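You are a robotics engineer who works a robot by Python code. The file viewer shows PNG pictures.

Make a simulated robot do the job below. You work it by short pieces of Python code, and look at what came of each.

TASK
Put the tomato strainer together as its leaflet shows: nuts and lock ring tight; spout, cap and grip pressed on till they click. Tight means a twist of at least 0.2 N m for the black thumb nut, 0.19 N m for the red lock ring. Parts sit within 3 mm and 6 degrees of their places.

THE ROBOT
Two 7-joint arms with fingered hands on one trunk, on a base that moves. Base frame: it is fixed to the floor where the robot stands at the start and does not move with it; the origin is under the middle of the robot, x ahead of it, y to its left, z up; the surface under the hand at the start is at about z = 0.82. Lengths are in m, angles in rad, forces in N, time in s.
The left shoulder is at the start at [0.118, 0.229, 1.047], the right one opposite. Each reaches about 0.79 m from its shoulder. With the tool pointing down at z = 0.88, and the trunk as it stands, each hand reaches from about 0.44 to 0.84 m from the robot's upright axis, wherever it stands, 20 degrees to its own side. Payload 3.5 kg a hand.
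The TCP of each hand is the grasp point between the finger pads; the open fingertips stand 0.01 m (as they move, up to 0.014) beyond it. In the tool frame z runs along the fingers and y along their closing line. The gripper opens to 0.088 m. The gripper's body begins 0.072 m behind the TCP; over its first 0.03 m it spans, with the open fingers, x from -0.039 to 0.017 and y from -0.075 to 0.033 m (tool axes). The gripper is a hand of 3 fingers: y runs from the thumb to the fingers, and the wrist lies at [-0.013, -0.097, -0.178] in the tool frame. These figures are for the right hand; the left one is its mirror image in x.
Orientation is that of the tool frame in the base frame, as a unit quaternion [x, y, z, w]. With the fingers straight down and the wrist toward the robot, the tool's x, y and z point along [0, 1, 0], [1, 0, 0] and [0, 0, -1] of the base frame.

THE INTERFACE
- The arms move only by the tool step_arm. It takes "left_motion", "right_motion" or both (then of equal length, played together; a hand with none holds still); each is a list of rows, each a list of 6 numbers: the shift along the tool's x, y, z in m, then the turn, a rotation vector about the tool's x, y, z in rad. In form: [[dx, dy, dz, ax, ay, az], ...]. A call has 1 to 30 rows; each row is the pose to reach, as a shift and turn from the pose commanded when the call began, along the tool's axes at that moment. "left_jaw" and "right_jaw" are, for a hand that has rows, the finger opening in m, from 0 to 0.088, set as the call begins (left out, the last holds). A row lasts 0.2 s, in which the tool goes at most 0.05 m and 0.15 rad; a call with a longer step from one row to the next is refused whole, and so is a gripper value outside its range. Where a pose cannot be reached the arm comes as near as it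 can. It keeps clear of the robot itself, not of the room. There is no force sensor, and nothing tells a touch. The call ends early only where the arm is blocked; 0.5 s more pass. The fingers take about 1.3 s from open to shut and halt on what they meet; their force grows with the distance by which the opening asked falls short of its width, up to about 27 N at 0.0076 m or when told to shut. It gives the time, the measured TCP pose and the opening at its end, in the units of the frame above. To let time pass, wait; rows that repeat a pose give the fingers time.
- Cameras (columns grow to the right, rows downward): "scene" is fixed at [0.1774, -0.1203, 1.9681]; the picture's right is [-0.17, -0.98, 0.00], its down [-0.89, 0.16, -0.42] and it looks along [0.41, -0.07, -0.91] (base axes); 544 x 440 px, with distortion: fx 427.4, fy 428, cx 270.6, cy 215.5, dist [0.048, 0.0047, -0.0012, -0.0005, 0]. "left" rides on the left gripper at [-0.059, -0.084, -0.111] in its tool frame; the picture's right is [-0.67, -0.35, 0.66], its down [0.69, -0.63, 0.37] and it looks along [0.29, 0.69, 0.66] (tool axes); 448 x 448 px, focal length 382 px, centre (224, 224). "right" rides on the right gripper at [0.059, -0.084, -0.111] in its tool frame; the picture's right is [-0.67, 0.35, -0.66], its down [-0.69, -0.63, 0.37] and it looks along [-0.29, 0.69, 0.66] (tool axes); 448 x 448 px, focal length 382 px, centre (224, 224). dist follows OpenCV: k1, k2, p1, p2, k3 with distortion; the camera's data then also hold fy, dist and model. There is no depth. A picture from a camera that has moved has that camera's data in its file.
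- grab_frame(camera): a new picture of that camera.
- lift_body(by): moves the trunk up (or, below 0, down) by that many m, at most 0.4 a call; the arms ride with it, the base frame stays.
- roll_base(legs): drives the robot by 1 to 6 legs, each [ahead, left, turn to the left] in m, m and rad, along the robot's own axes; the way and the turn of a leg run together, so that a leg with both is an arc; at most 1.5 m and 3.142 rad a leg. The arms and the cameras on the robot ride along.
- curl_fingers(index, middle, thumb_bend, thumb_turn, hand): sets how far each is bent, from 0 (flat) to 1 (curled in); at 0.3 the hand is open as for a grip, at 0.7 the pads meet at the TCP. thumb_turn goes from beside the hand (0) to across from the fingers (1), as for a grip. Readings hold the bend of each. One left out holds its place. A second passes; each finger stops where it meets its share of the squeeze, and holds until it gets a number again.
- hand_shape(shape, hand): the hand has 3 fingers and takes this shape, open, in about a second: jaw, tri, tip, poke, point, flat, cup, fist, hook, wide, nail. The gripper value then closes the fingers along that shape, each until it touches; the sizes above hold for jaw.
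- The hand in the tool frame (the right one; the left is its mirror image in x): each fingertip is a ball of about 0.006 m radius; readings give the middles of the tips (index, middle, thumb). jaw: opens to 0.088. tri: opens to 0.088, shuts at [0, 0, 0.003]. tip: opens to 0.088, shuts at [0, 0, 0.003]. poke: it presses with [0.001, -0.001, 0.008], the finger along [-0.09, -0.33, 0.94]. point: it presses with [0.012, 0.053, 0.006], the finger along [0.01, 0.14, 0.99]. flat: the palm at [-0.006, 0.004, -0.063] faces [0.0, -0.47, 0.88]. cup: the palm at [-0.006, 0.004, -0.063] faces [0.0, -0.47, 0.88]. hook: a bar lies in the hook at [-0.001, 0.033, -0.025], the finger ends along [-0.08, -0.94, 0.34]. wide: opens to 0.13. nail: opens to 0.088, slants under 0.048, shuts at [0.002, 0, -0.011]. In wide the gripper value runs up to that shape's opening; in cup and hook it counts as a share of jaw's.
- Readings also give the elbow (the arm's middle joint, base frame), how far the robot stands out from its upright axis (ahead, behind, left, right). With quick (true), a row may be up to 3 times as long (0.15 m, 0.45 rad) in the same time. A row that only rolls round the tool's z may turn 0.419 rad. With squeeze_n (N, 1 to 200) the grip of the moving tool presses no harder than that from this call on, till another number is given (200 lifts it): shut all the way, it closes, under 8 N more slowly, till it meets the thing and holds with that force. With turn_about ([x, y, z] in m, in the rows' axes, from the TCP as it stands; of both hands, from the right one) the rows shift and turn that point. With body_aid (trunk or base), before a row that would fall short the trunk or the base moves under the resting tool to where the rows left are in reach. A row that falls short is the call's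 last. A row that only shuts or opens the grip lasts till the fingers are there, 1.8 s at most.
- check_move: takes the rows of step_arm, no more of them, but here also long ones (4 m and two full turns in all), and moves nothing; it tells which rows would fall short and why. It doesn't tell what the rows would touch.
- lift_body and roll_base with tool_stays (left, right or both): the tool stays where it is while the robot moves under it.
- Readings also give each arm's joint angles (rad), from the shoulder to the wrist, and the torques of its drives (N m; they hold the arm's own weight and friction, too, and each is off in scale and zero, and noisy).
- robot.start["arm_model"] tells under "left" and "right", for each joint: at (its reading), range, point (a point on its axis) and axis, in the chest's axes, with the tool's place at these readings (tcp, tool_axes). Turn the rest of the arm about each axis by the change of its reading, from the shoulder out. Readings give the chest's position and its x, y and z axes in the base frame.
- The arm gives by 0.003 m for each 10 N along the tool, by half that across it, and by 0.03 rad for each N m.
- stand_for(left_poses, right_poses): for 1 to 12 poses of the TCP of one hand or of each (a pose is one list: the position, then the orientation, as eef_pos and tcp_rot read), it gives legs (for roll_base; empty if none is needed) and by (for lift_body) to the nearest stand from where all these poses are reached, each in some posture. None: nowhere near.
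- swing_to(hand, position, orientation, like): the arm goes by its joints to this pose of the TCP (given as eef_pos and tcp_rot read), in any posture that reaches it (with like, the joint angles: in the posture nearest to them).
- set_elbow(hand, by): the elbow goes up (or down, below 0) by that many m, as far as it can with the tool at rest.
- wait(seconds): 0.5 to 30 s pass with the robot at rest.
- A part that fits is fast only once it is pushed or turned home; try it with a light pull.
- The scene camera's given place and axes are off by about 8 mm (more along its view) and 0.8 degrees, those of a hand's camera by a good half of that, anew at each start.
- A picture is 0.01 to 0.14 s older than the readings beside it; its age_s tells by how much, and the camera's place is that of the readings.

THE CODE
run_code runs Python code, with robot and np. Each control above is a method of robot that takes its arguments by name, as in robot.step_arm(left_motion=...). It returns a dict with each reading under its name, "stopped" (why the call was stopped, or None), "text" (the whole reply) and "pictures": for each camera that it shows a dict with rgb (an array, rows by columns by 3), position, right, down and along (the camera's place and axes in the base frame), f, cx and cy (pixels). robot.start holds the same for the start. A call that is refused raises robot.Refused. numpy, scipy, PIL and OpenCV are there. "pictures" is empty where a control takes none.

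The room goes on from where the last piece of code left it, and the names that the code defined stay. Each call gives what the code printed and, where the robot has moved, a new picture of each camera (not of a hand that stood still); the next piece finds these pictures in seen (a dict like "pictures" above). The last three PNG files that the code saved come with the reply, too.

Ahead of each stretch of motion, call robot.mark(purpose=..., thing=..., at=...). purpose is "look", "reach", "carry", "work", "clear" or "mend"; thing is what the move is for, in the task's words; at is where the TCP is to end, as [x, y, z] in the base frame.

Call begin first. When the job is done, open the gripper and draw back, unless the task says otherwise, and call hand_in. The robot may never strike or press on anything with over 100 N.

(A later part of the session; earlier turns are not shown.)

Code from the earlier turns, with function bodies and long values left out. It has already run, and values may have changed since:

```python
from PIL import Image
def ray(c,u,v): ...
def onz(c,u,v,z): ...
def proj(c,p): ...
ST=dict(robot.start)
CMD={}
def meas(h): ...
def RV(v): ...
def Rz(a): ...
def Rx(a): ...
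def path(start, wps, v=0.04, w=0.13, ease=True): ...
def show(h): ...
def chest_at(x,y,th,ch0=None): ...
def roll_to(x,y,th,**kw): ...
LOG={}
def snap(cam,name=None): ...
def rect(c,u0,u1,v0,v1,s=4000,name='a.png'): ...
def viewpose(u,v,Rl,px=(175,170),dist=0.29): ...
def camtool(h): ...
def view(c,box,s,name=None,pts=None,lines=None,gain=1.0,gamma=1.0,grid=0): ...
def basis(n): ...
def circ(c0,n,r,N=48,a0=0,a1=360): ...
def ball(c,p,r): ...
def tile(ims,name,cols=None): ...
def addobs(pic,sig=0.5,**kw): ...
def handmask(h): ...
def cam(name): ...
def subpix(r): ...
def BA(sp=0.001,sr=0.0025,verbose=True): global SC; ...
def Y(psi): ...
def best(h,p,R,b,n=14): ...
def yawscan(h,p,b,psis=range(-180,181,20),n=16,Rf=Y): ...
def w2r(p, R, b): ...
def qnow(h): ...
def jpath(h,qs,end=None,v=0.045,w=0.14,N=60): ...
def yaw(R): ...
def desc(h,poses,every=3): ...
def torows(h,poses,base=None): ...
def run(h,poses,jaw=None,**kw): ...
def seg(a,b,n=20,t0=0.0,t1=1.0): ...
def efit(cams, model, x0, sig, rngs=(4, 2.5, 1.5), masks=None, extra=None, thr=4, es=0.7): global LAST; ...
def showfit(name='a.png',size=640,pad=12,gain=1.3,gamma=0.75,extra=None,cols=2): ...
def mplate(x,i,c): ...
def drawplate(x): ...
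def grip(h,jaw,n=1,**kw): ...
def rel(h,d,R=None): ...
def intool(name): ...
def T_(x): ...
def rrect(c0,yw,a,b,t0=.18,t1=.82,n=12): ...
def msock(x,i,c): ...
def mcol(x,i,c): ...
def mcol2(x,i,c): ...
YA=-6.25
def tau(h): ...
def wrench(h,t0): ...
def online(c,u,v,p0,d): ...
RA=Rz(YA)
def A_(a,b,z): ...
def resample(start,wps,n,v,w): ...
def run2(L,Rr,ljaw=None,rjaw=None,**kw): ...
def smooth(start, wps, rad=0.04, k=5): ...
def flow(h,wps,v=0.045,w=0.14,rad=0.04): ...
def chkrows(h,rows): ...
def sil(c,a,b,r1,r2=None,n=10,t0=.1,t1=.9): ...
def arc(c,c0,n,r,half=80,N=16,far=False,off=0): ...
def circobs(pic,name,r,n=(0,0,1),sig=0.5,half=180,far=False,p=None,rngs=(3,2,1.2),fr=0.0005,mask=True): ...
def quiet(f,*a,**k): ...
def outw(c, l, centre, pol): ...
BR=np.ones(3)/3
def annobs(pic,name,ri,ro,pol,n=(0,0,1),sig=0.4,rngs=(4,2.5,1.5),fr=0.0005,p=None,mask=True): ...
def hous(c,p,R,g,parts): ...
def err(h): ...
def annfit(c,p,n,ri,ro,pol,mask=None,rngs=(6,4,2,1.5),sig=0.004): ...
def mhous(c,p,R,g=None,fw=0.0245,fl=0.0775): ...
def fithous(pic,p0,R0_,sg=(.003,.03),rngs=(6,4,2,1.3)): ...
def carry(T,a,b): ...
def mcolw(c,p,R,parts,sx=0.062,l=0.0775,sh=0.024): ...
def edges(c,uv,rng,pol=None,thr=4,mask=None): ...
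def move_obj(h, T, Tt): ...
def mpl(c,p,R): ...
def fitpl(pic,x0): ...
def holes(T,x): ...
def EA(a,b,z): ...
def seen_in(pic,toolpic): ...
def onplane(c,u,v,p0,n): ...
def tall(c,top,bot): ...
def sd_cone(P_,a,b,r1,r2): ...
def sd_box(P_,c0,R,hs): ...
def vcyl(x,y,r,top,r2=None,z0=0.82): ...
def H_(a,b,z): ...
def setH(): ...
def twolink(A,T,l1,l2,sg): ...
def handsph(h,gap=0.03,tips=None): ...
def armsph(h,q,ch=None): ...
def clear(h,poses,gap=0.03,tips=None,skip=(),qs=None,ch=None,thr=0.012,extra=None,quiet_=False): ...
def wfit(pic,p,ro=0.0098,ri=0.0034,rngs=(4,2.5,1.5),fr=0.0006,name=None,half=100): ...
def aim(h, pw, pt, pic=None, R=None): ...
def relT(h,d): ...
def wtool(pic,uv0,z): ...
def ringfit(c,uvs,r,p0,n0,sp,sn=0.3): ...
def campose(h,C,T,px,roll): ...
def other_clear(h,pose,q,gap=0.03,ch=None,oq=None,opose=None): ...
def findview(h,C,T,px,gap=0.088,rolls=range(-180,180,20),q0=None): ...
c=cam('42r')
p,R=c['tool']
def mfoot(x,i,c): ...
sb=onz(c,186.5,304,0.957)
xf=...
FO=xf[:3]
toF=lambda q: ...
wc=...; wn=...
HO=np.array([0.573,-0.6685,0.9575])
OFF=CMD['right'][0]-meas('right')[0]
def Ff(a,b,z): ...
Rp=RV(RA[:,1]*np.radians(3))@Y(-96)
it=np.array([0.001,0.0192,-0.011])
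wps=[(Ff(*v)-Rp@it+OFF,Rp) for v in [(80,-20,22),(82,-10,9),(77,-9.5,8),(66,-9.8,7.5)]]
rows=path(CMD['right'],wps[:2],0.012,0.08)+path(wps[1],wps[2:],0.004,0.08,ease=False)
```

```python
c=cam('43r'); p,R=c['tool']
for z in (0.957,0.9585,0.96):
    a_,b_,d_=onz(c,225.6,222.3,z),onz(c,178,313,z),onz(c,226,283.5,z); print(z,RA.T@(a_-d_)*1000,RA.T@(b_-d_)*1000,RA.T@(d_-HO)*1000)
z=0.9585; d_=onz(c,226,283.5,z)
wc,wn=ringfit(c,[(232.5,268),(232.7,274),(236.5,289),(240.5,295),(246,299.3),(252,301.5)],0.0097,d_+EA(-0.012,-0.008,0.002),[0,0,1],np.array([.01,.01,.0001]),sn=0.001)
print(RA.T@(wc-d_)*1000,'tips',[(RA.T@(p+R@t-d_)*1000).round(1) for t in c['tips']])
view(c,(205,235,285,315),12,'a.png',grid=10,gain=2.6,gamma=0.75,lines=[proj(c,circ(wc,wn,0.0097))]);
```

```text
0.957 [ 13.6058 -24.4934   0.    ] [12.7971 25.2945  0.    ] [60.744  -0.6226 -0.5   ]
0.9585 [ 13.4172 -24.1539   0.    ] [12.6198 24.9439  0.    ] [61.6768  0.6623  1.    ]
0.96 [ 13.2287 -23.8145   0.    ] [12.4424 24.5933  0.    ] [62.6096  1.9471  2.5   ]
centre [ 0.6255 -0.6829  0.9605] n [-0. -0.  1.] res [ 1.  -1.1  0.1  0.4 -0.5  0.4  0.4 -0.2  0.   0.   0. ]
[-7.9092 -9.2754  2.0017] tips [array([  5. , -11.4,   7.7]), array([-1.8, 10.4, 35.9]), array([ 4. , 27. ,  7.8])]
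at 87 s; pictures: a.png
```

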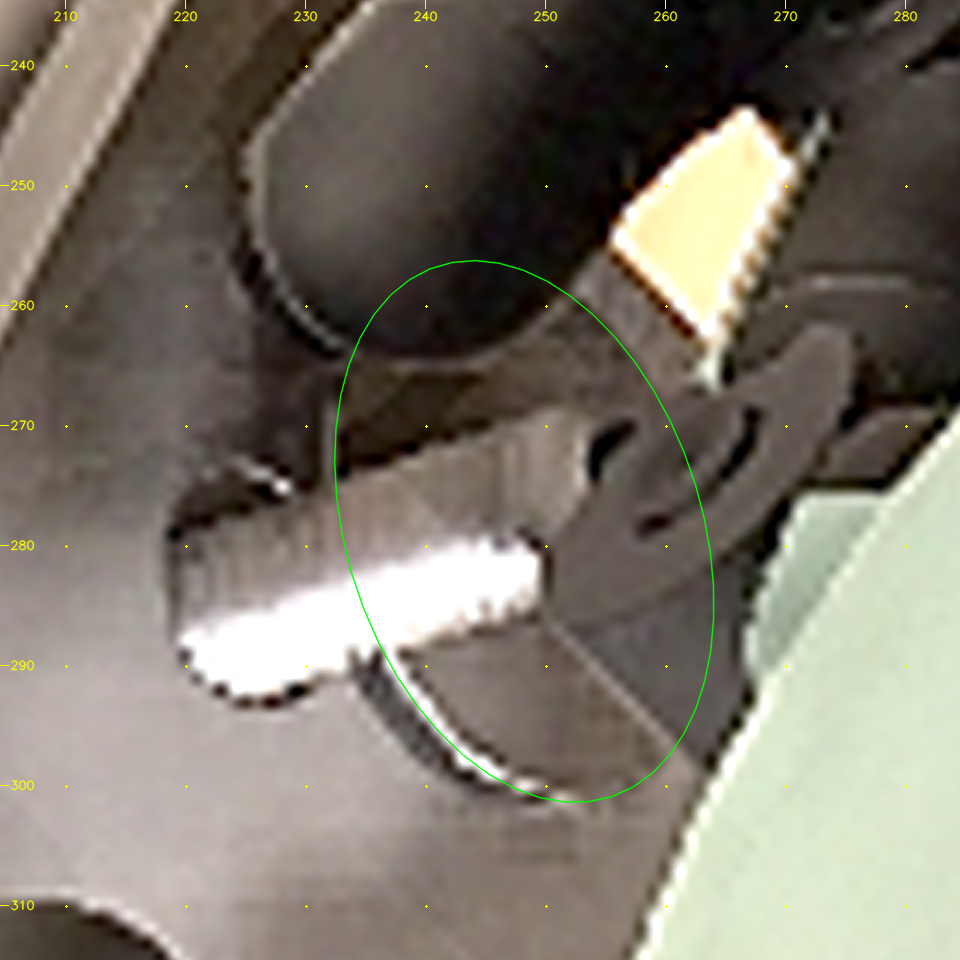

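```python
Rp=RV(RA[:,1]*np.radians(2))@Y(YA-78)@Rx(-2)
wq=wc.copy(); NP=np.array([0.0015,0.0013,-0.0115])
tg=aim('right',np.r_[wq[:2],0.958+0.007+0.004],NP,R=Rp)
rows=[rel('right',EA(0,-0.003,0.005))]+path(rel('right',EA(0,-0.003,0.005)),[(tg[0]+[0,0,0.002],Rp),tg],0.007,0.08)
clear('right',rows+[(tg[0]-[0,0,0.004],Rp)],tips=ST['right_fingertips'],thr=0.012)
for P_,R_ in rows: print([(RA.T@(P_-(CMD['right'][0]-meas('right')[0])+R_@np.array(t)-d_)*1000).round(1) for t in np.array(ST['right_fingertips'])[[0,2]]])
```

```text
clear: [(-1.5, 'plate', 5, 'thumbtip'), (0.4, 'inlet', 5, 'palm'), (11.7, 'collar', 5, 'thumb')]
[array([  5. , -14.4,  12.7]), array([ 4.1, 24. , 12.8])]
[array([  3.1, -16.9,  12.8]), array([ 0.5, 21.5, 12.6])]
[array([ -0.4, -21.3,  12.9]), array([-5.8, 16.7, 12.3])]
[array([ -3.9, -25.6,  13. ]), array([-12.2,  11.8,  12. ])]
[array([ -4.4, -26.3,  11. ]), array([-13.2,  11.1,   9.9])]
at 87 s; pictures: none, as the robot has not moved
```

```python
a=seen_in('16l','16r'); nrm=np.cross([1,0,0],[0,0.077,0.051]); nrm/=np.linalg.norm(nrm)
print(ray(a,340,150)[1])
for uv in [(318,110),(320,120),(328,130),(338,143),(345,163),(355,180),(370,195)]: print(uv,onplane(a,*uv,[0,0.025,-0.067],nrm),onplane(a,*uv,np.array([0,0.025,-0.067])+nrm*0.008,nrm))
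a=seen_in('15l','15r')
N,Pt,r=handsph('right',0.068)
i1=view(LOG['15l'],(230,0,448,250),4.5,None,lines=[ball(a,p_,r_) for p_,r_ in zip(Pt,r)],grid=20)
s6=seen_in('10s','10r'); N,Pt,r=handsph('right',0.045)
i2=view(LOG['10s'],(335,100,455,205),8,None,lines=[ball(s6,p_,r_) for p_,r_ in zip(Pt,r)],grid=20)
Image.fromarray(i1).save('a.png');Image.fromarray(i2).save('b.png')
```

```text
[-0.317  -0.5795  0.7508]
(318, 110) [-0.0345 -0.0359 -0.1073] [-0.0373 -0.0416 -0.1015]
(320, 120) [-0.0353 -0.0298 -0.1033] [-0.0382 -0.0353 -0.0974]
(328, 130) [-0.032  -0.0224 -0.0984] [-0.0348 -0.0277 -0.0923]
(338, 143) [-0.028  -0.0129 -0.0921] [-0.0306 -0.0179 -0.0858]
(345, 163) [-0.0275 -0.0002 -0.0837] [-0.0302 -0.0049 -0.0772]
(355, 180) [-0.0245  0.0112 -0.0761] [-0.027   0.0069 -0.0694]
(370, 195) [-0.0177  0.0223 -0.0688] [-0.0201  0.0183 -0.0619]
at 87 s; pictures: a.png, b.png
```

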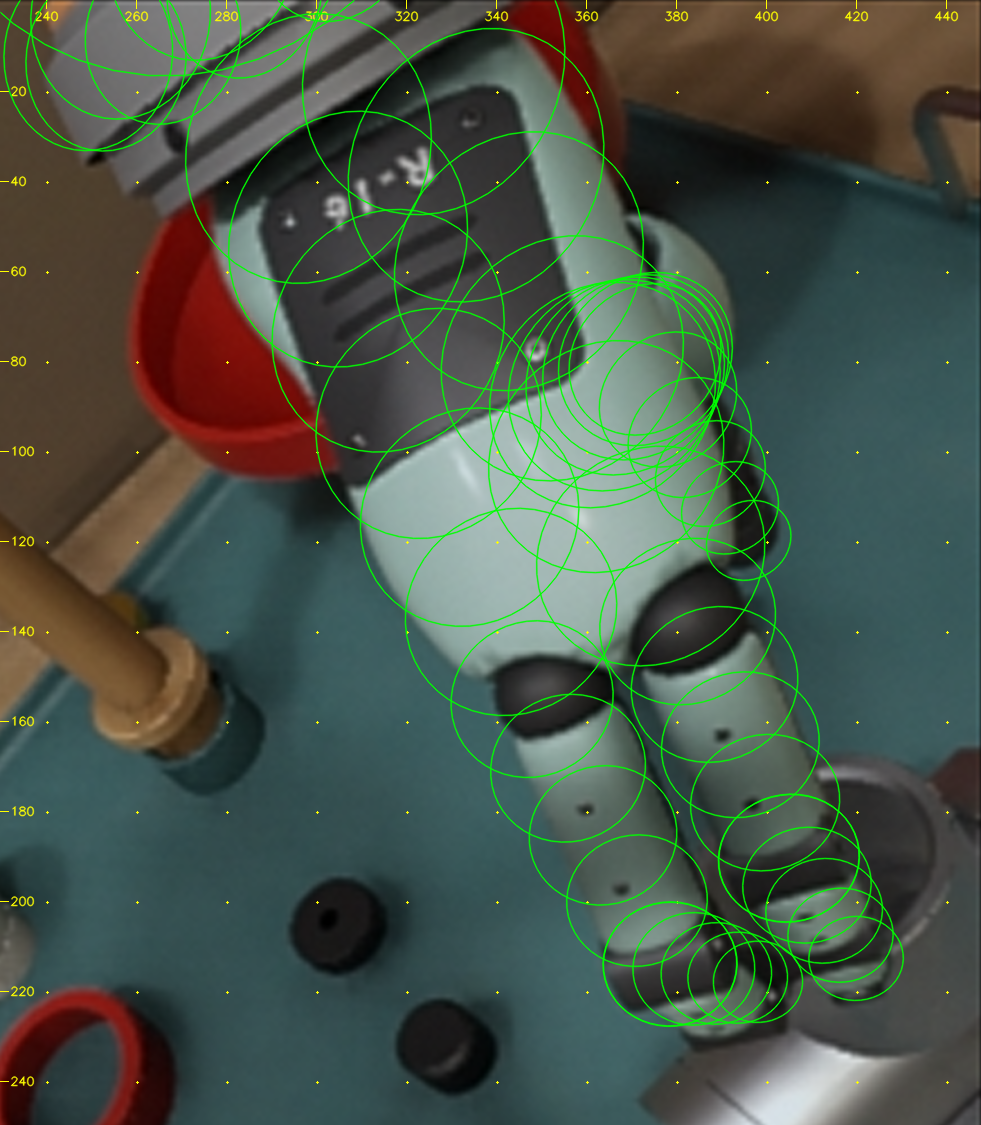

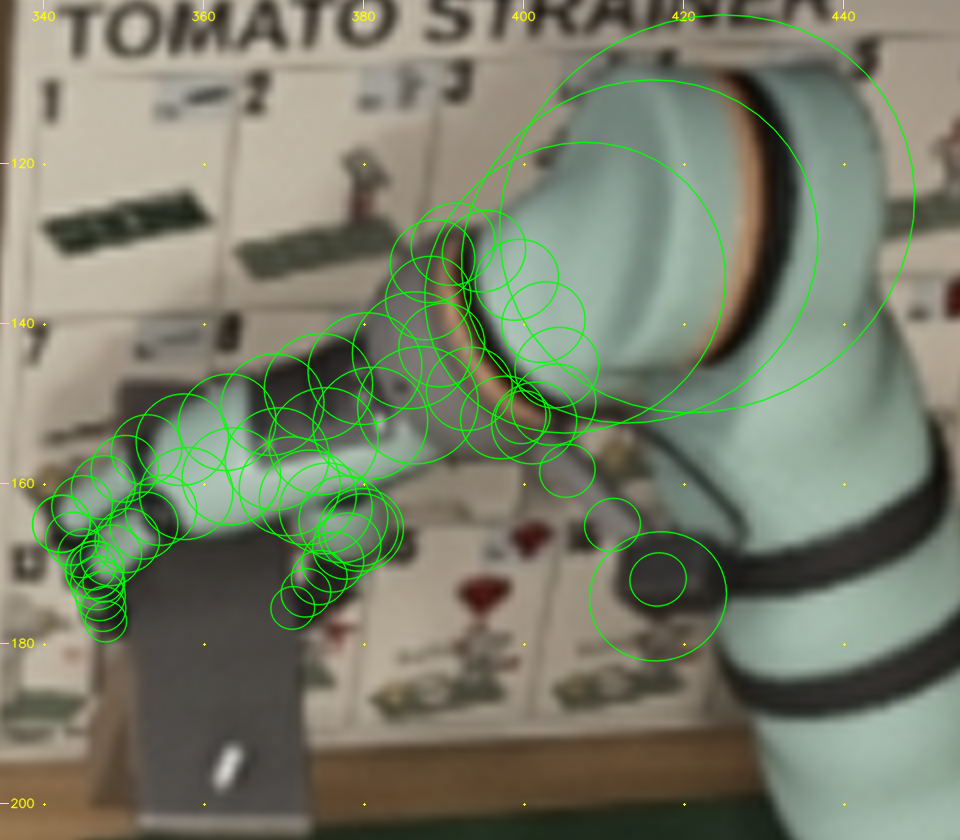

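```python
_hs0=handsph
def handsph(h,gap=0.03,tips=None):
    N,Pt,r=_hs0(h,gap,tips); Pt=Pt.copy(); s=1 if h=='right' else -1
    for i,n in enumerate(N):
        if n=='flange': Pt[i]+=np.array([0,0.6,0.8])*0.011
        if n=='palm' and Pt[i,0]*s<-0.0135: Pt[i,0]-=s*0.002
    return N,Pt,r
Rp=RV(RA[:,1]*np.radians(6))@Y(YA-79)@Rx(-0.8); print(Rp[:,1])
tg=aim('right',np.r_[wq[:2],0.958+0.007+0.004]+EA(-0.0003,0,0),NP,R=Rp)
rows=[rel('right',EA(0,-0.003,0.005))]+path(rel('right',EA(0,-0.003,0.005)),[(tg[0]+[0,0,0.002],Rp),tg],0.007,0.08)
clear('right',rows+[(tg[0]-[0,0,0.004],Rp)],tips=ST['right_fingertips'],thr=0.012)
robot.mark(purpose='mend',thing='washer',at=tg[0].tolist())
run('right',rows); show('right'); snap('right','44r'); t0=tau('right'); print(ST['right_fingertips'])
view(LOG['44r'],(150,220,280,350),8,'a.png',grid=10,gain=2.4,gamma=0.75);
```

```text
[ 0.0832 -0.9965 -0.0061]
clear: [(-0.7, 'plate', 6, 'indextip'), (4.2, 'inlet', 6, 'palm')]
right t 88.6 pos [ 0.6225 -0.6802  0.9558] err [-0.4089  0.7291 -0.006 ] rot err [0.2468 0.0713 0.1303] gap 0.0258 
   q [2.314, 1.578, -1.995, 1.581, -2.517, 2.15, -2.103] tau [7.82, -1.71, 4.32, -0.87, -0.47, -0.2, 0.06]
[[0.0013, 0.0187, -0.0115], [-0.0067, -0.0032, -0.0393], [0.0005, -0.0197, -0.0115]]
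at 89 s; pictures: scene, right, a.png
```

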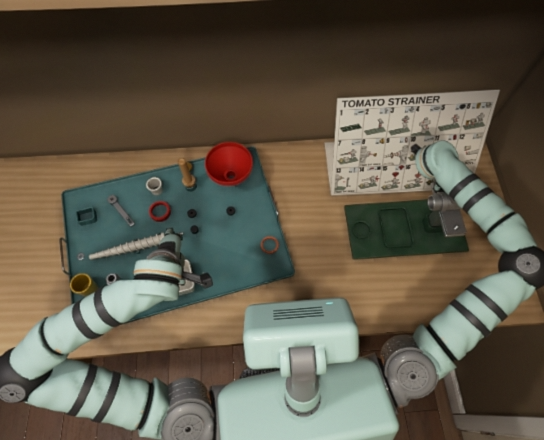

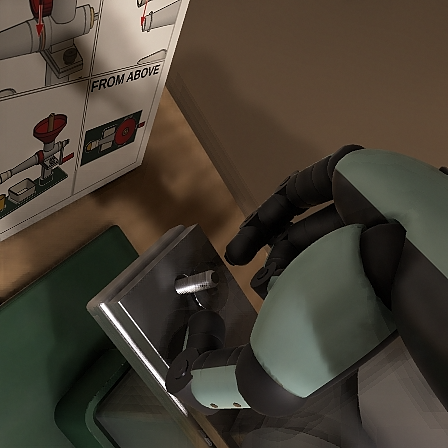

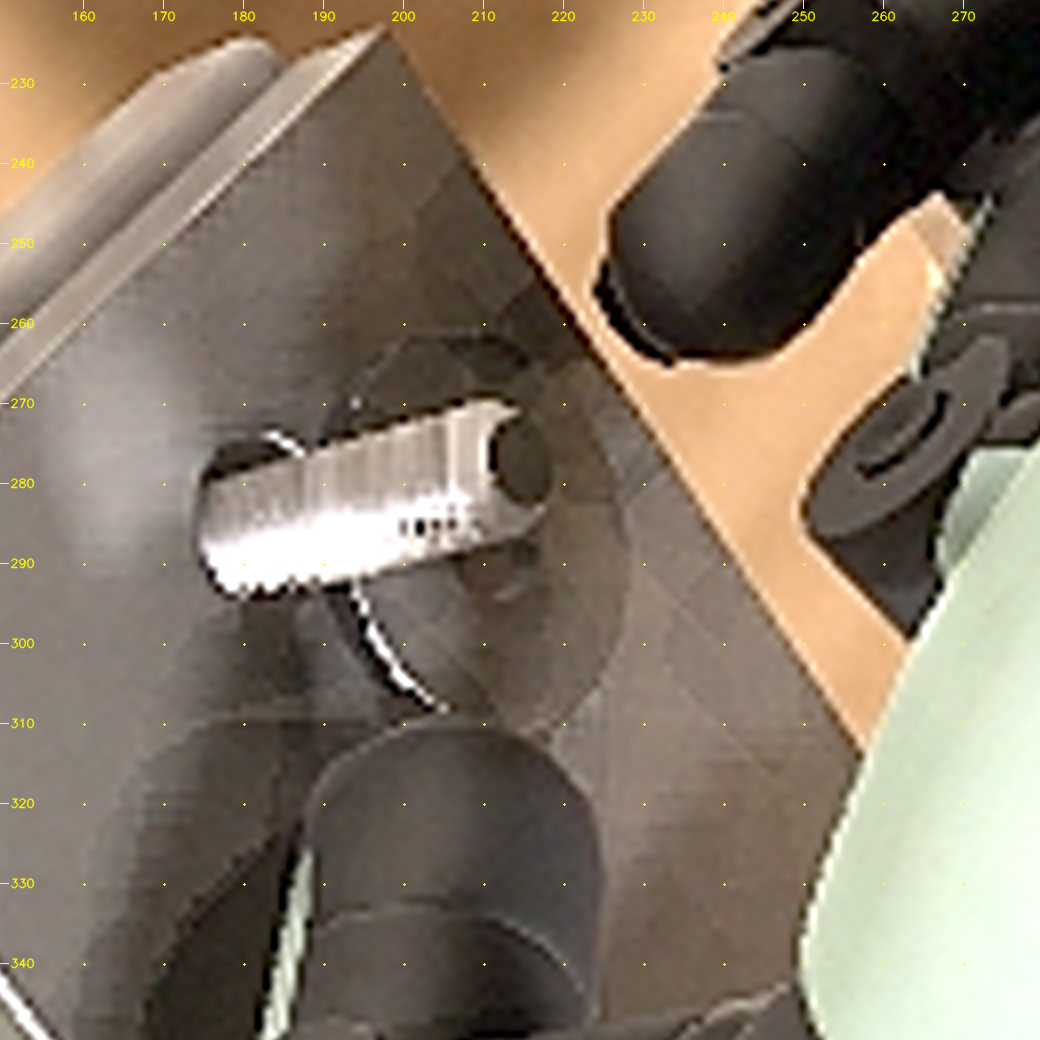

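```python
c=cam('44r'); p,R=c['tool']
for z in (0.957,0.9585):
    a_,b_,d_,e_=onz(c,197.7,223.2,z),onz(c,101.5,303.5,z),onz(c,182,284,z),onz(c,257,313.5,z)
    wc,wn=quiet(ringfit,c,[(194,293.5),(198.5,303),(205,308.5),(219,310),(226,302),(228.5,291),(225,276),(214,263.5),(202,262),(194,269.5)],0.0097,d_+EA(-0.008,-0.009,0.002),[0,0,1],np.array([.01,.01,.0001]),sn=0.001)
    print(z,(RA.T@(a_-d_)*1000).round(1),(RA.T@(b_-d_)*1000).round(1),(RA.T@(e_-d_)*1000).round(1),'washer',(RA.T@(wc-d_)*1000).round(1),'tool',R.T@(wc-p),'tips',[(RA.T@(p+R@t-d_)*1000).round(1) for t in c['tips'][[0,2]]])
    print(online(c,214.5,277.2,d_,[0,0,1]))
view(c,(170,245,250,325),12,'a.png',grid=10,gain=2.6,gamma=0.75,lines=[proj(c,circ(wc,wn,0.0097))]);
```

```text
0.957 [ 12.7 -24.4   0. ] [15.1 29.5  0. ] [-35.2 -24.9   0. ] washer [-8.6 -9.5  2. ] tool [ 0.0024  0.0013 -0.0035] tips [array([ -5.5, -26.7,   9.9]), array([-13.7,  10.8,  10.4])]
(array([ 0.6349, -0.6728,  0.9737]), np.float64(0.0007877303217161354))
0.9585 [ 12.5 -24.1   0. ] [14.9 29.1  0. ] [-34.7 -24.5   0. ] washer [-8.5 -9.4  2. ] tool [ 0.0032  0.0001 -0.005 ] tips [array([ -6.1, -27.9,   8.4]), array([-14.3,   9.6,   8.9])]
(array([ 0.6357, -0.6716,  0.9749]), np.float64(0.0007766118483862292))
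at 89 s; pictures: a.png
```

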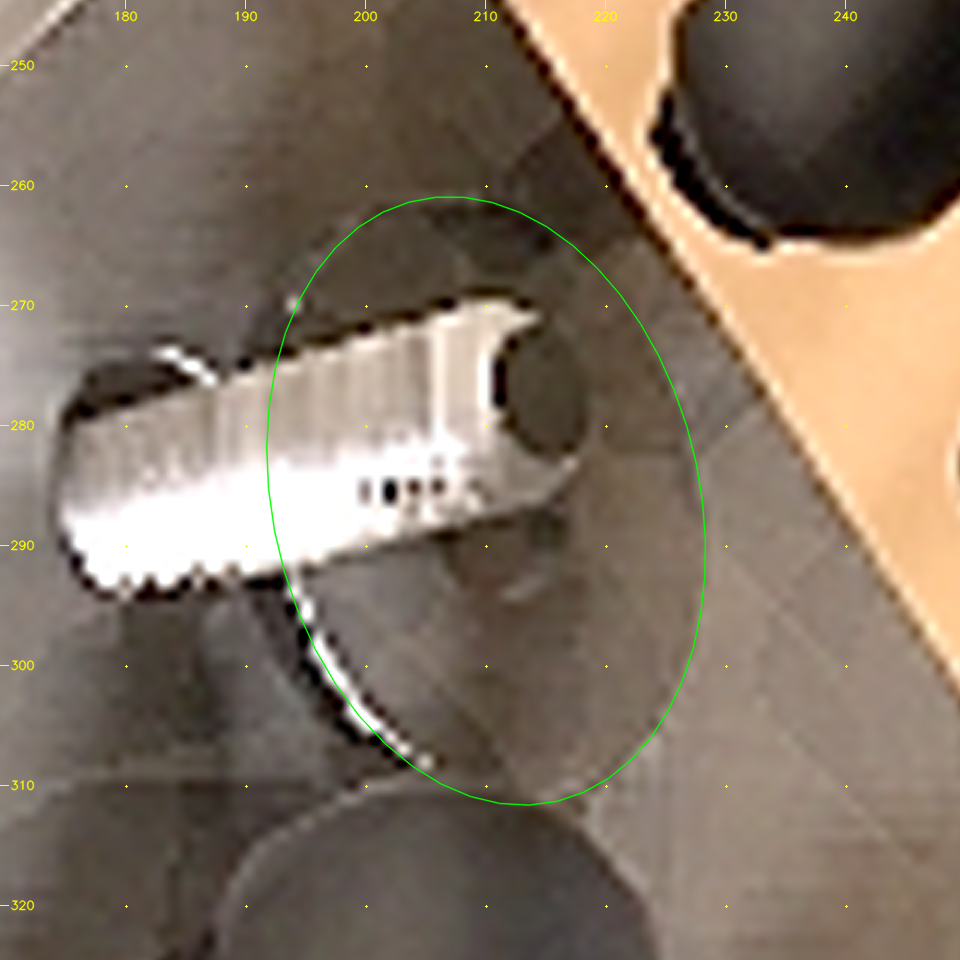

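```python
d=CMD['right'][1]@np.array([0.0007,-0.0024,0]); d[2]=0
run('right',[rel('right',d),rel('right',d+[0,0,-0.003]),rel('right',d+[0,0,-0.0062])]); show('right'); print('wrench',wrench('right',t0).round(2),ST['right_fingertips']); snap('right','45r')
grip('right',0.0,n=4,squeeze_n=5); snap('right','46r'); print('wrench',wrench('right',t0).round(2))
tile([view(LOG[n],(180,240,260,335),8,grid=10,gain=2.6,gamma=0.75) for n in ['45r','46r']],'a.png')
```

```text
right t 89.5 pos [ 0.6212 -0.6793  0.9527] err [-2.2031 -0.8209  3.094 ] rot err [ 0.148  -0.1623  0.2503] gap 0.0266 
   q [2.3, 1.574, -1.988, 1.59, -2.512, 2.142, -2.08] tau [6.63, -2.46, 3.84, -1.07, 0.07, -0.16, 0.08]
wrench [-3.69 -0.01  3.09 -0.36 -0.44  0.26] [[0.0015, 0.0196, -0.0106], [-0.0067, -0.0032, -0.0393], [0.0005, -0.0197, -0.0115]]
right t 91.3 pos [ 0.6214 -0.6791  0.9526] err [-2.0031 -0.6209  2.994 ] rot err [ 0.1538 -0.1624  0.3646] gap 0.0149 
   q [2.3, 1.574, -1.988, 1.59, -2.512, 2.14, -2.08] tau [7.26, -1.49, 3.94, -0.83, -0.04, -0.06, 0.04]
tips [[0.0016, 0.0114, -0.0106], [-0.0077, -0.0028, -0.0471], [0.0015, -0.0149, -0.012]] bend [0.73, 0.98, 0.5, 1.0]
wrench [-0.16  0.17  1.63 -0.32 -0.04  0.02]
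at 91 s; pictures: scene, right, a.png
```

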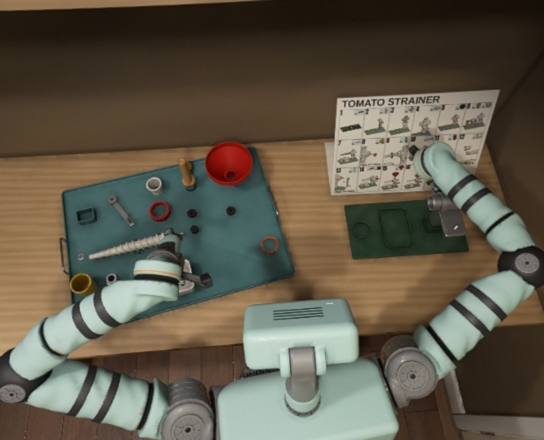

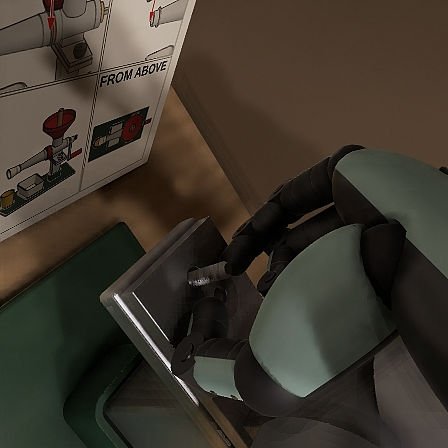

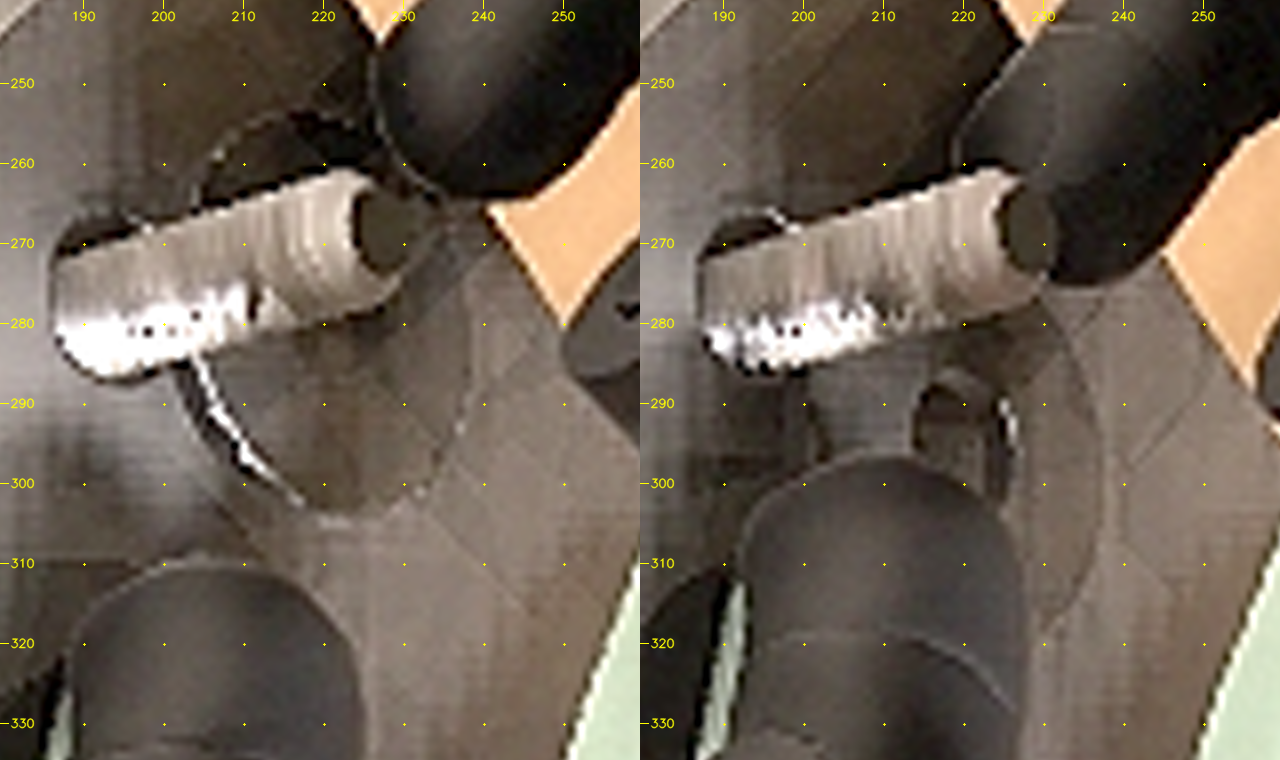

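```python
c=cam('46r'); p,R=c['tool']; tp=c['tips'][[0,2]].mean(0); fz=(p+R@tp)[2]-0.007; print('floor',fz,tp)
d_=onz(c,194.5,276.3,fz)
wc,wn=ringfit(c,[(229.5,279.5),(234.5,287),(237.2,298),(236.3,309),(232.5,317),(213.5,293),(219,286),(226.3,295)],[0.0097]*5+[0.0034]*3,onz(c,220,294.5,fz+0.002),[0,0,1],np.array([.01,.01,.0001]),sn=0.001)
print('tool',R.T@(wc-p),'from stud',RA.T@(wc-d_)*1000,'stud',d_,RA.T@(d_-HO)); print(online(c,228,268.2,d_,[0,0,1]))
c35=cam('35r'); p5,R5=c35['tool']; tp5=c35['tips'][[0,2]].mean(0); fz5=(p5+R5@tp5)[2]-0.007; print(fz5,R5.T@(onz(c35,213.7,291.8,fz5+0.002)-p5),tp5)
for n in ['31r','32r','35r','36r','38r','41r','46r']: print(n,LOG[n]['tips'][[0,2]].tolist())
```

```text
floor 0.9567039640871415 [ 0.0016 -0.0017 -0.0113]
centre [ 0.6201 -0.6781  0.9587] n [ 0.0001 -0.0001  1.    ] res [-2.9 -0.2  0.6  0.7  0.8  0.8  2.8  1.3 -0.   0.   0.1 -0.1  0.1]
tool [-0.0018 -0.0012 -0.006 ] from stud [-12.3809  -3.3537   2.0067] stud [ 0.6328 -0.6761  0.9567] [ 0.0602 -0.0011 -0.0008]
(array([ 0.6328, -0.6761,  0.9737]), np.float64(0.0006499995454292358))
0.8254342030974593 [ 0.0014 -0.0017 -0.0059] [ 0.0023 -0.002  -0.0109]
31r [[0.0023, 0.013, -0.0106], [0.0024, -0.016, -0.0119]]
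32r [[0.0029, 0.0047, -0.0107], [0.0017, -0.0092, -0.0108]]
35r [[0.002, 0.0108, -0.0099], [0.0025, -0.0148, -0.0119]]
36r [[0.003, 0.0105, -0.0118], [0.002, -0.0144, -0.0111]]
38r [[0.0021, 0.0111, -0.0091], [0.0028, -0.0156, -0.0118]]
41r [[0.0031, 0.0056, -0.012], [0.0022, -0.0119, -0.0128]]
46r [[0.0016, 0.0114, -0.0106], [0.0015, -0.0149, -0.012]]
at 91 s; pictures: none, as the robot has not moved
```

```python
HO=np.array([0.5725,-0.6685,0.957]); setH()
for pe in (-80,-90,-98,-106,-114):
    for ln in (3,6):
        Rp=RV(RA[:,1]*np.radians(ln))@Y(YA+pe)@Rx(-0.8); P_=Ff(49.6,-3.4,7)-Rp@[0.0021,-0.0015,-0.0113]
        print(pe,ln,'y z-comp %.3f'%Rp[2,1],end=' '); clear('right',[(P_,Rp)],tips=LOG['44r']['tips'],skip=('plate',),thr=0.012)
```

```text
-80 3 y z-comp 0.005 clear: [(-3.6, 'inlet', 0, 'palm'), (10.4, 'collar', 0, 'thumbtip')]
-80 6 y z-comp -0.004 clear: [(0.7, 'inlet', 0, 'palm'), (11.8, 'collar', 0, 'thumbtip')]
-90 3 y z-comp 0.014 clear: [(-0.6, 'inlet', 0, 'palm'), (11.4, 'barrel', 0, 'middle')]
-90 6 y z-comp 0.014 clear: [(3.5, 'inlet', 0, 'palm')]
-98 3 y z-comp 0.021 clear: [(0.5, 'inlet', 0, 'palm'), (7.6, 'barrel', 0, 'middle')]
-98 6 y z-comp 0.028 clear: [(4.5, 'inlet', 0, 'palm'), (9.4, 'barrel', 0, 'middle')]
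-106 3 y z-comp 0.028 clear: [(2.0, 'inlet', 0, 'palm'), (4.1, 'barrel', 0, 'middle')]
-106 6 y z-comp 0.043 clear: [(5.5, 'barrel', 0, 'middle'), (5.9, 'inlet', 0, 'palm')]
-114 3 y z-comp 0.035 clear: [(0.6, 'barrel', 0, 'middle'), (1.9, 'inlet', 0, 'palm')]
-114 6 y z-comp 0.056 clear: [(2.0, 'barrel', 0, 'middle'), (5.0, 'inlet', 0, 'palm')]
at 91 s; pictures: none, as the robot has not moved
```

```python
Rp=RV(RA[:,1]*np.radians(5.5))@Y(YA-98)@Rx(-0.7)
pm,Rm=meas('right'); OFF=np.array([0.0008,0.0,-0.0003])
tgp=np.r_[wc[:2],0.9567+0.007+0.002]-Rp@[0.002,-0.001,-0.0113]+OFF
cur=CMD['right']; rows=[rel('right',[0,0,0.002]),rel('right',[0,0,0.0055])]; rows+=path(rows[-1],[(tgp,Rp)],0.004,0.12,ease=False)
print(tgp-cur[0]); clear('right',rows,tips=LOG['44r']['tips'],skip=('plate',))
run('right',rows,jaw=0.027,squeeze_n=200); show('right'); snap('right','47r'); t0=tau('right'); print(ST['right_fingertips'])
c=cam('47r'); view(c,(170,245,260,335),11,'a.png',grid=10,gain=2.6,gamma=0.75,lines=[proj(c,circ(wc,wn,0.0097))]);
```

```text
[-0.0058 -0.0001  0.0048]
clear: [(3.5, 'inlet', 4, 'palm'), (8.8, 'barrel', 4, 'middle')]
right t 92.8 pos [ 0.6177 -0.6793  0.9549] err [ 0.0821 -0.7143  0.53  ] rot err [-0.2387  0.0641  0.1919] gap 0.0272 
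   q [2.316, 1.473, -2.056, 1.466, -2.541, 2.36, -1.965] tau [7.97, -1.52, 3.95, -2.02, -0.49, -0.05, 0.02]
[[0.0006, 0.019, -0.0106], [-0.0069, -0.0034, -0.0397], [0.0009, -0.02, -0.0124]]
at 93 s; pictures: scene, right, a.png
```

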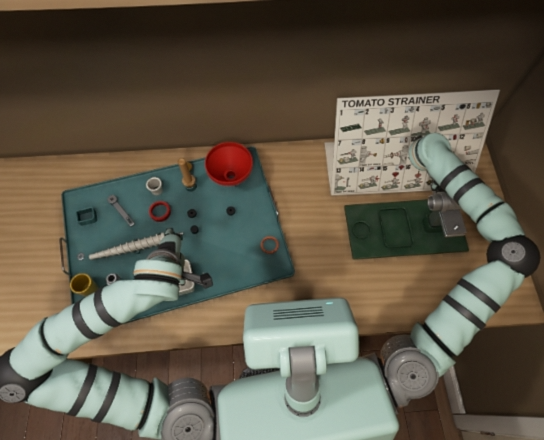

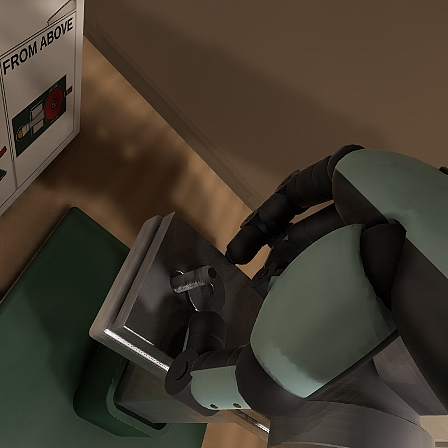

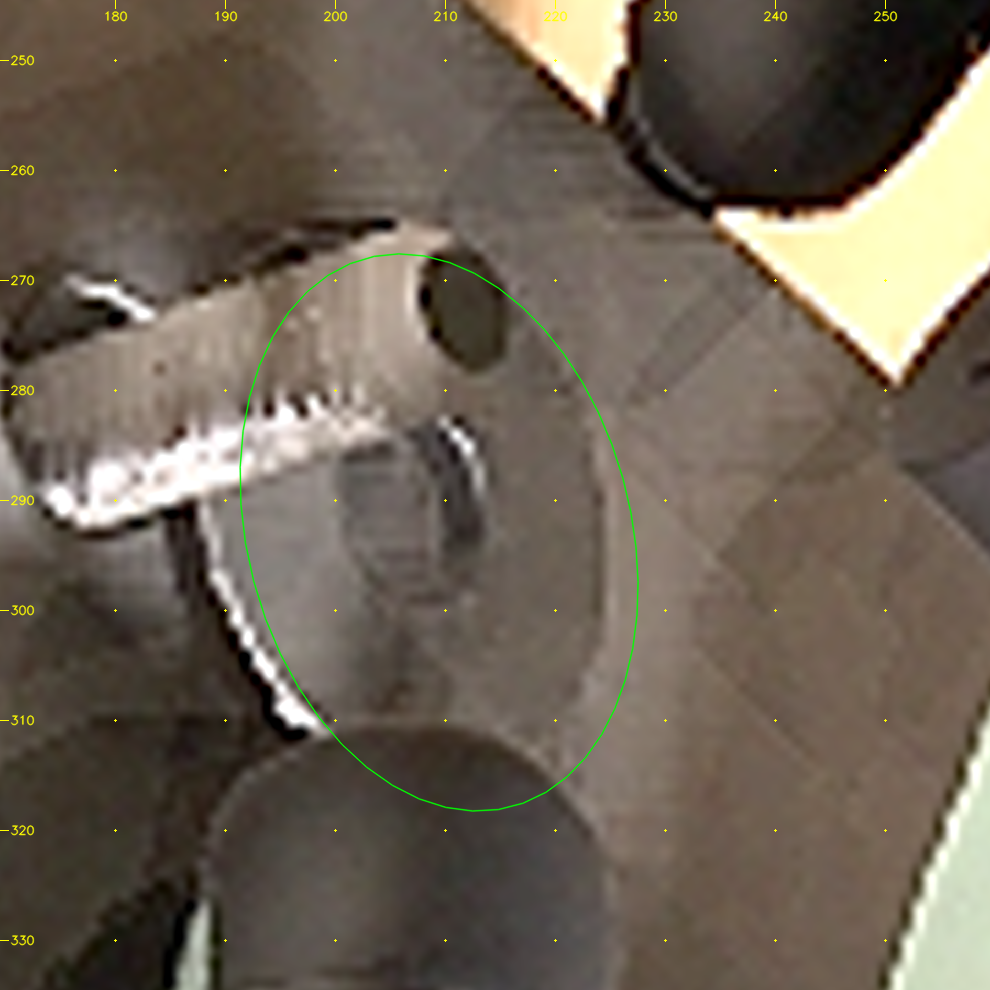

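```python
def wcen(pic,uv,dz=-0.005):
    ct=intool(pic); tp=LOG[pic]['tips'][[0,2]].mean(0); return onz(ct,*uv,-0.011-dz)
print(onz(intool('47r'),206.8,290.8,-0.0037))
d=CMD['right'][1]@np.array([0.0009,0,0]); d[2]=0
run('right',[rel('right',d+[0,0,-0.002]),rel('right',d+[0,0,-0.0058])]); show('right'); print('wrench',wrench('right',t0).round(2),ST['right_fingertips']); snap('right','48r')
grip('right',0.0,n=4,squeeze_n=5); snap('right','49r'); print('wrench',wrench('right',t0).round(2))
tile([view(LOG[n],(180,240,260,335),8,grid=10,gain=2.6,gamma=0.75) for n in ['48r','49r']],'a.png')
```

```text
[ 0.0031 -0.0019 -0.0037]
right t 93.7 pos [ 0.6171 -0.6784  0.9513] err [-1.3861  0.4068  2.73  ] rot err [-0.1535 -0.1773  0.1879] gap 0.0273 
   q [2.3, 1.471, -2.047, 1.463, -2.534, 2.346, -1.953] tau [7.1, -2.2, 3.27, -0.84, 0.28, 0.14, -0.08]
wrench [ 0.31 -2.34  4.63  0.03  0.1  -0.12] [[0.0006, 0.019, -0.0106], [-0.0069, -0.0034, -0.0397], [0.0009, -0.02, -0.0124]]
right t 95.0 pos [ 0.6173 -0.6781  0.9515] err [-1.1861  0.7068  2.93  ] rot err [-0.1676 -0.291   0.1887] gap 0.0146 
   q [2.3, 1.471, -2.047, 1.463, -2.534, 2.346, -1.955] tau [6.9, -0.8, 3.23, -0.66, 0.23, 0.04, 0.04]
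tips [[0.002, 0.0122, -0.0103], [-0.0066, -0.0029, -0.042], [0.0018, -0.0146, -0.0117]] bend [0.73, 0.96, 0.5, 1.0]
wrench [ 2.59 -1.28  5.65 -0.09  0.74 -0.36]
at 95 s; pictures: scene, right, a.png
```

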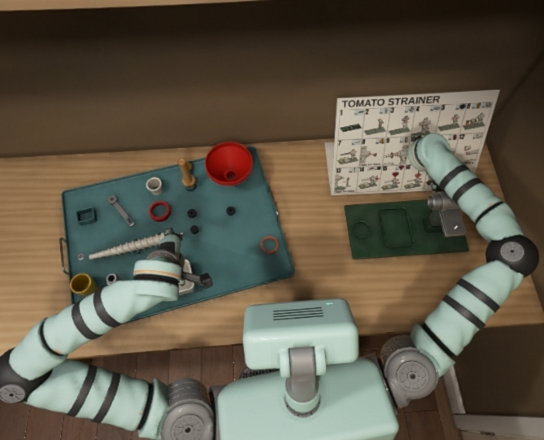

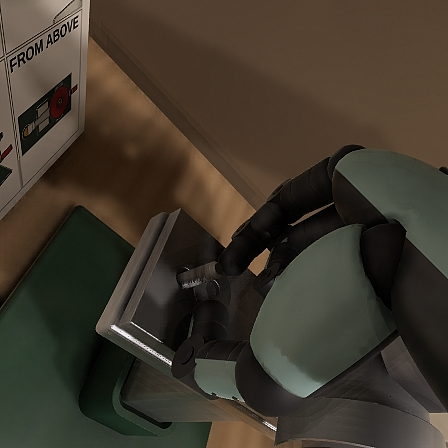

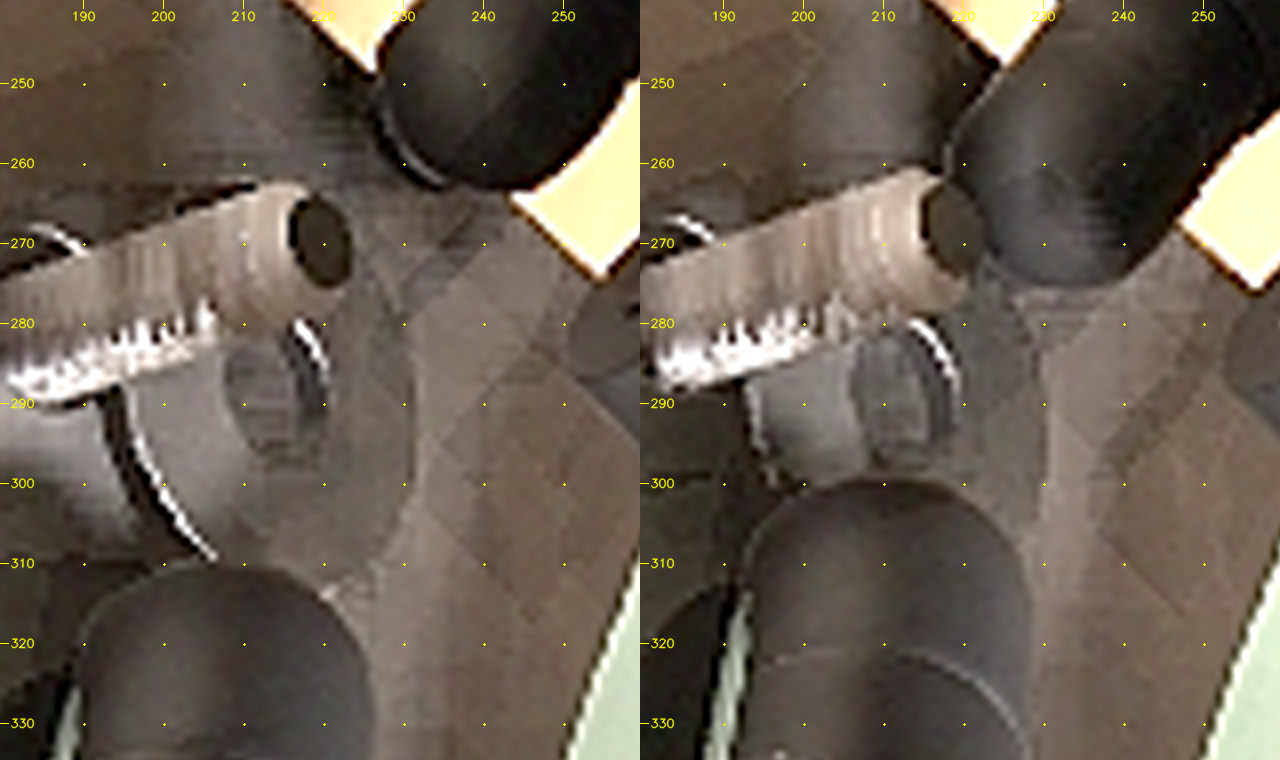

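```python
c=cam('49r'); p,R=c['tool']; fz=(p+R@np.array([0.002,-0.0012,-0.011]))[2]-0.007; print('floor',fz)
def mstud(x,i,c):
    top=np.r_[x[:2],x[2]+x[3]]; b=np.array(x[:3])
    return [outw(c,arc(c,top,[0,0,1],0.002,175,16),top,BR)]+sil(c,b,top,0.003,n=8,t0=.12,t1=.8)+[arc(c,b,[0,0,1],0.0036,50,6)]
s0=onz(c,183.5,281.5,fz); xs_=efit([c],mstud,np.r_[s0,0.017],[.002,.002,.00005,.002],rngs=(3,2,1.5),thr=2); showfit('a.png',gain=2.4)
wc,wn=ringfit(c,[(228,278),(230,288),(230,300),(193.3,291),(196,299),(206,287),(207.5,296),(219.2,288),(215,280),(213,298.3)],[0.0097]*5+[0.0034]*5,onz(c,212.5,289,fz+0.002),[0,0,1],np.array([.01,.01,.0001]),sn=0.001)
WT=R.T@(wc-p); print('washer in tool',WT,'stud-washer',RA.T@(xs_[:3]-wc)*1000)
dv=xs_[:3]-wc; dv[2]=0; P49=(CMD['right'][0].copy(),CMD['right'][1].copy()); H_ST=xs_[3]
robot.mark(purpose='carry',thing='washer',at=(P49[0]+dv+[0,0,0.024]).tolist())
zc=0.0029  # command sits this far under the contact
rows=[rel('right',[0,0,z]) for z in (0.004,0.008,0.015,0.022)]+[rel('right',dv*0.5+[0,0,zc+H_ST+0.005]),rel('right',dv+[0,0,zc+H_ST+0.0045]),rel('right',dv+[0,0,zc+H_ST+0.003])]
run('right',rows); show('right'); snap('right','50r'); print(ST['right_fingertips'])
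view(LOG['50r'],(165,245,255,335),11,'b.png',grid=10,gain=2.6,gamma=0.75);
```

```text
floor 0.9552408824544986
fit [ 0.6328 -0.6753  0.9552  0.0175] 
 sd [0.0002 0.0001 0.     0.0002] n 40 rms 0.56
centre [ 0.6205 -0.6775  0.9574] n [0.0009 0.0009 1.    ] res [ 6.2  1.5  0.7  3.4  2.4  1.   5.8  1.7  3.8  1.3 -0.  -0.   1.3 -0.9 -0.9]
washer in tool [ 0.0024 -0.0012 -0.0062] stud-washer [12.0096  3.4755 -2.1347]
right t 96.9 pos [ 0.6296 -0.6769  0.9736] err [-1.2027 -0.2406  1.6303] rot err [-0.1393 -0.0637  0.1871] gap 0.0 
   q [2.347, 1.422, -2.075, 1.379, -2.534, 2.377, -2.032] tau [8.25, -1.6, 4.16, -1.53, -0.42, -0.24, 0.1]
[[0.0031, 0.0035, -0.0107], [-0.0079, -0.003, -0.0398], [0.0016, -0.008, -0.012]]
at 97 s; pictures: scene, right, a.png, b.png
```

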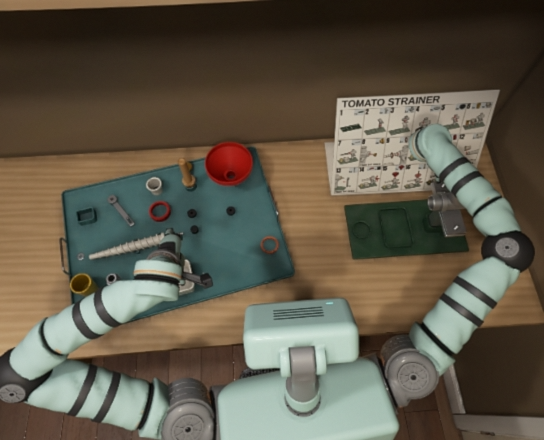

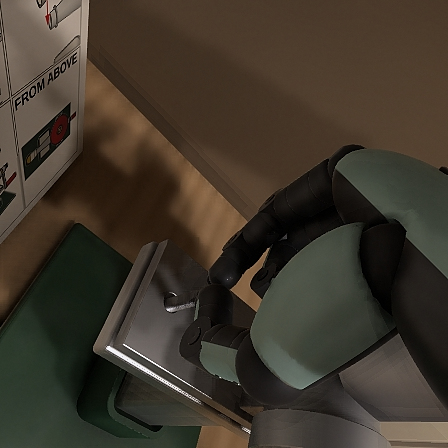

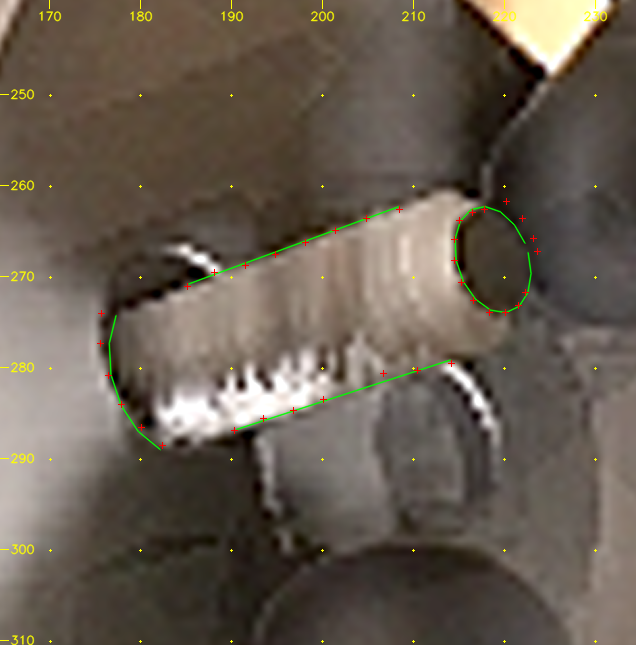

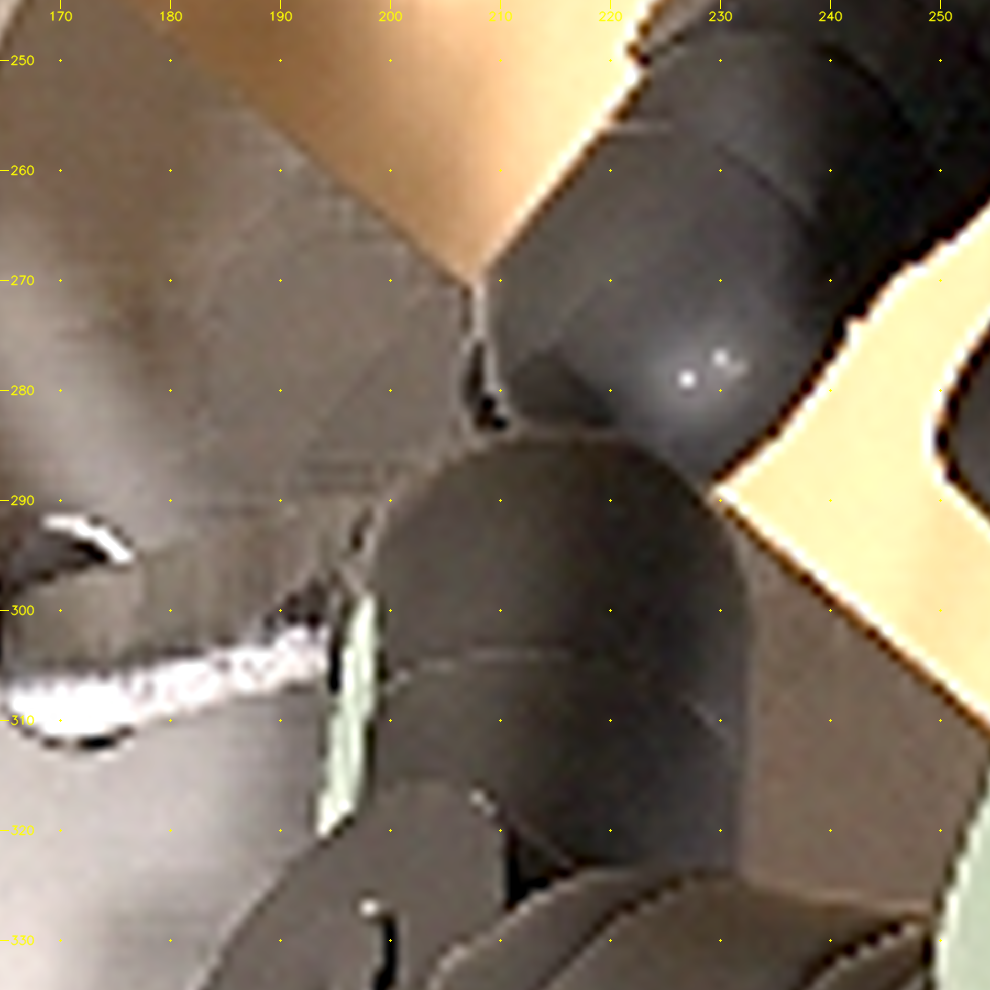

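```python
snap('scene','50s')
tile([view(LOG['20s'],(330,170,510,300),6,gain=1.4,gamma=0.8,grid=20),view(LOG['50s'],(330,170,510,300),6,gain=1.4,gamma=0.8,grid=20)],'a.png',1)
view(LOG['50r'],(0,150,330,448),4,'b.png',grid=20,gain=2.2,gamma=0.75);
```

```text
at 97 s; pictures: a.png, b.png
```

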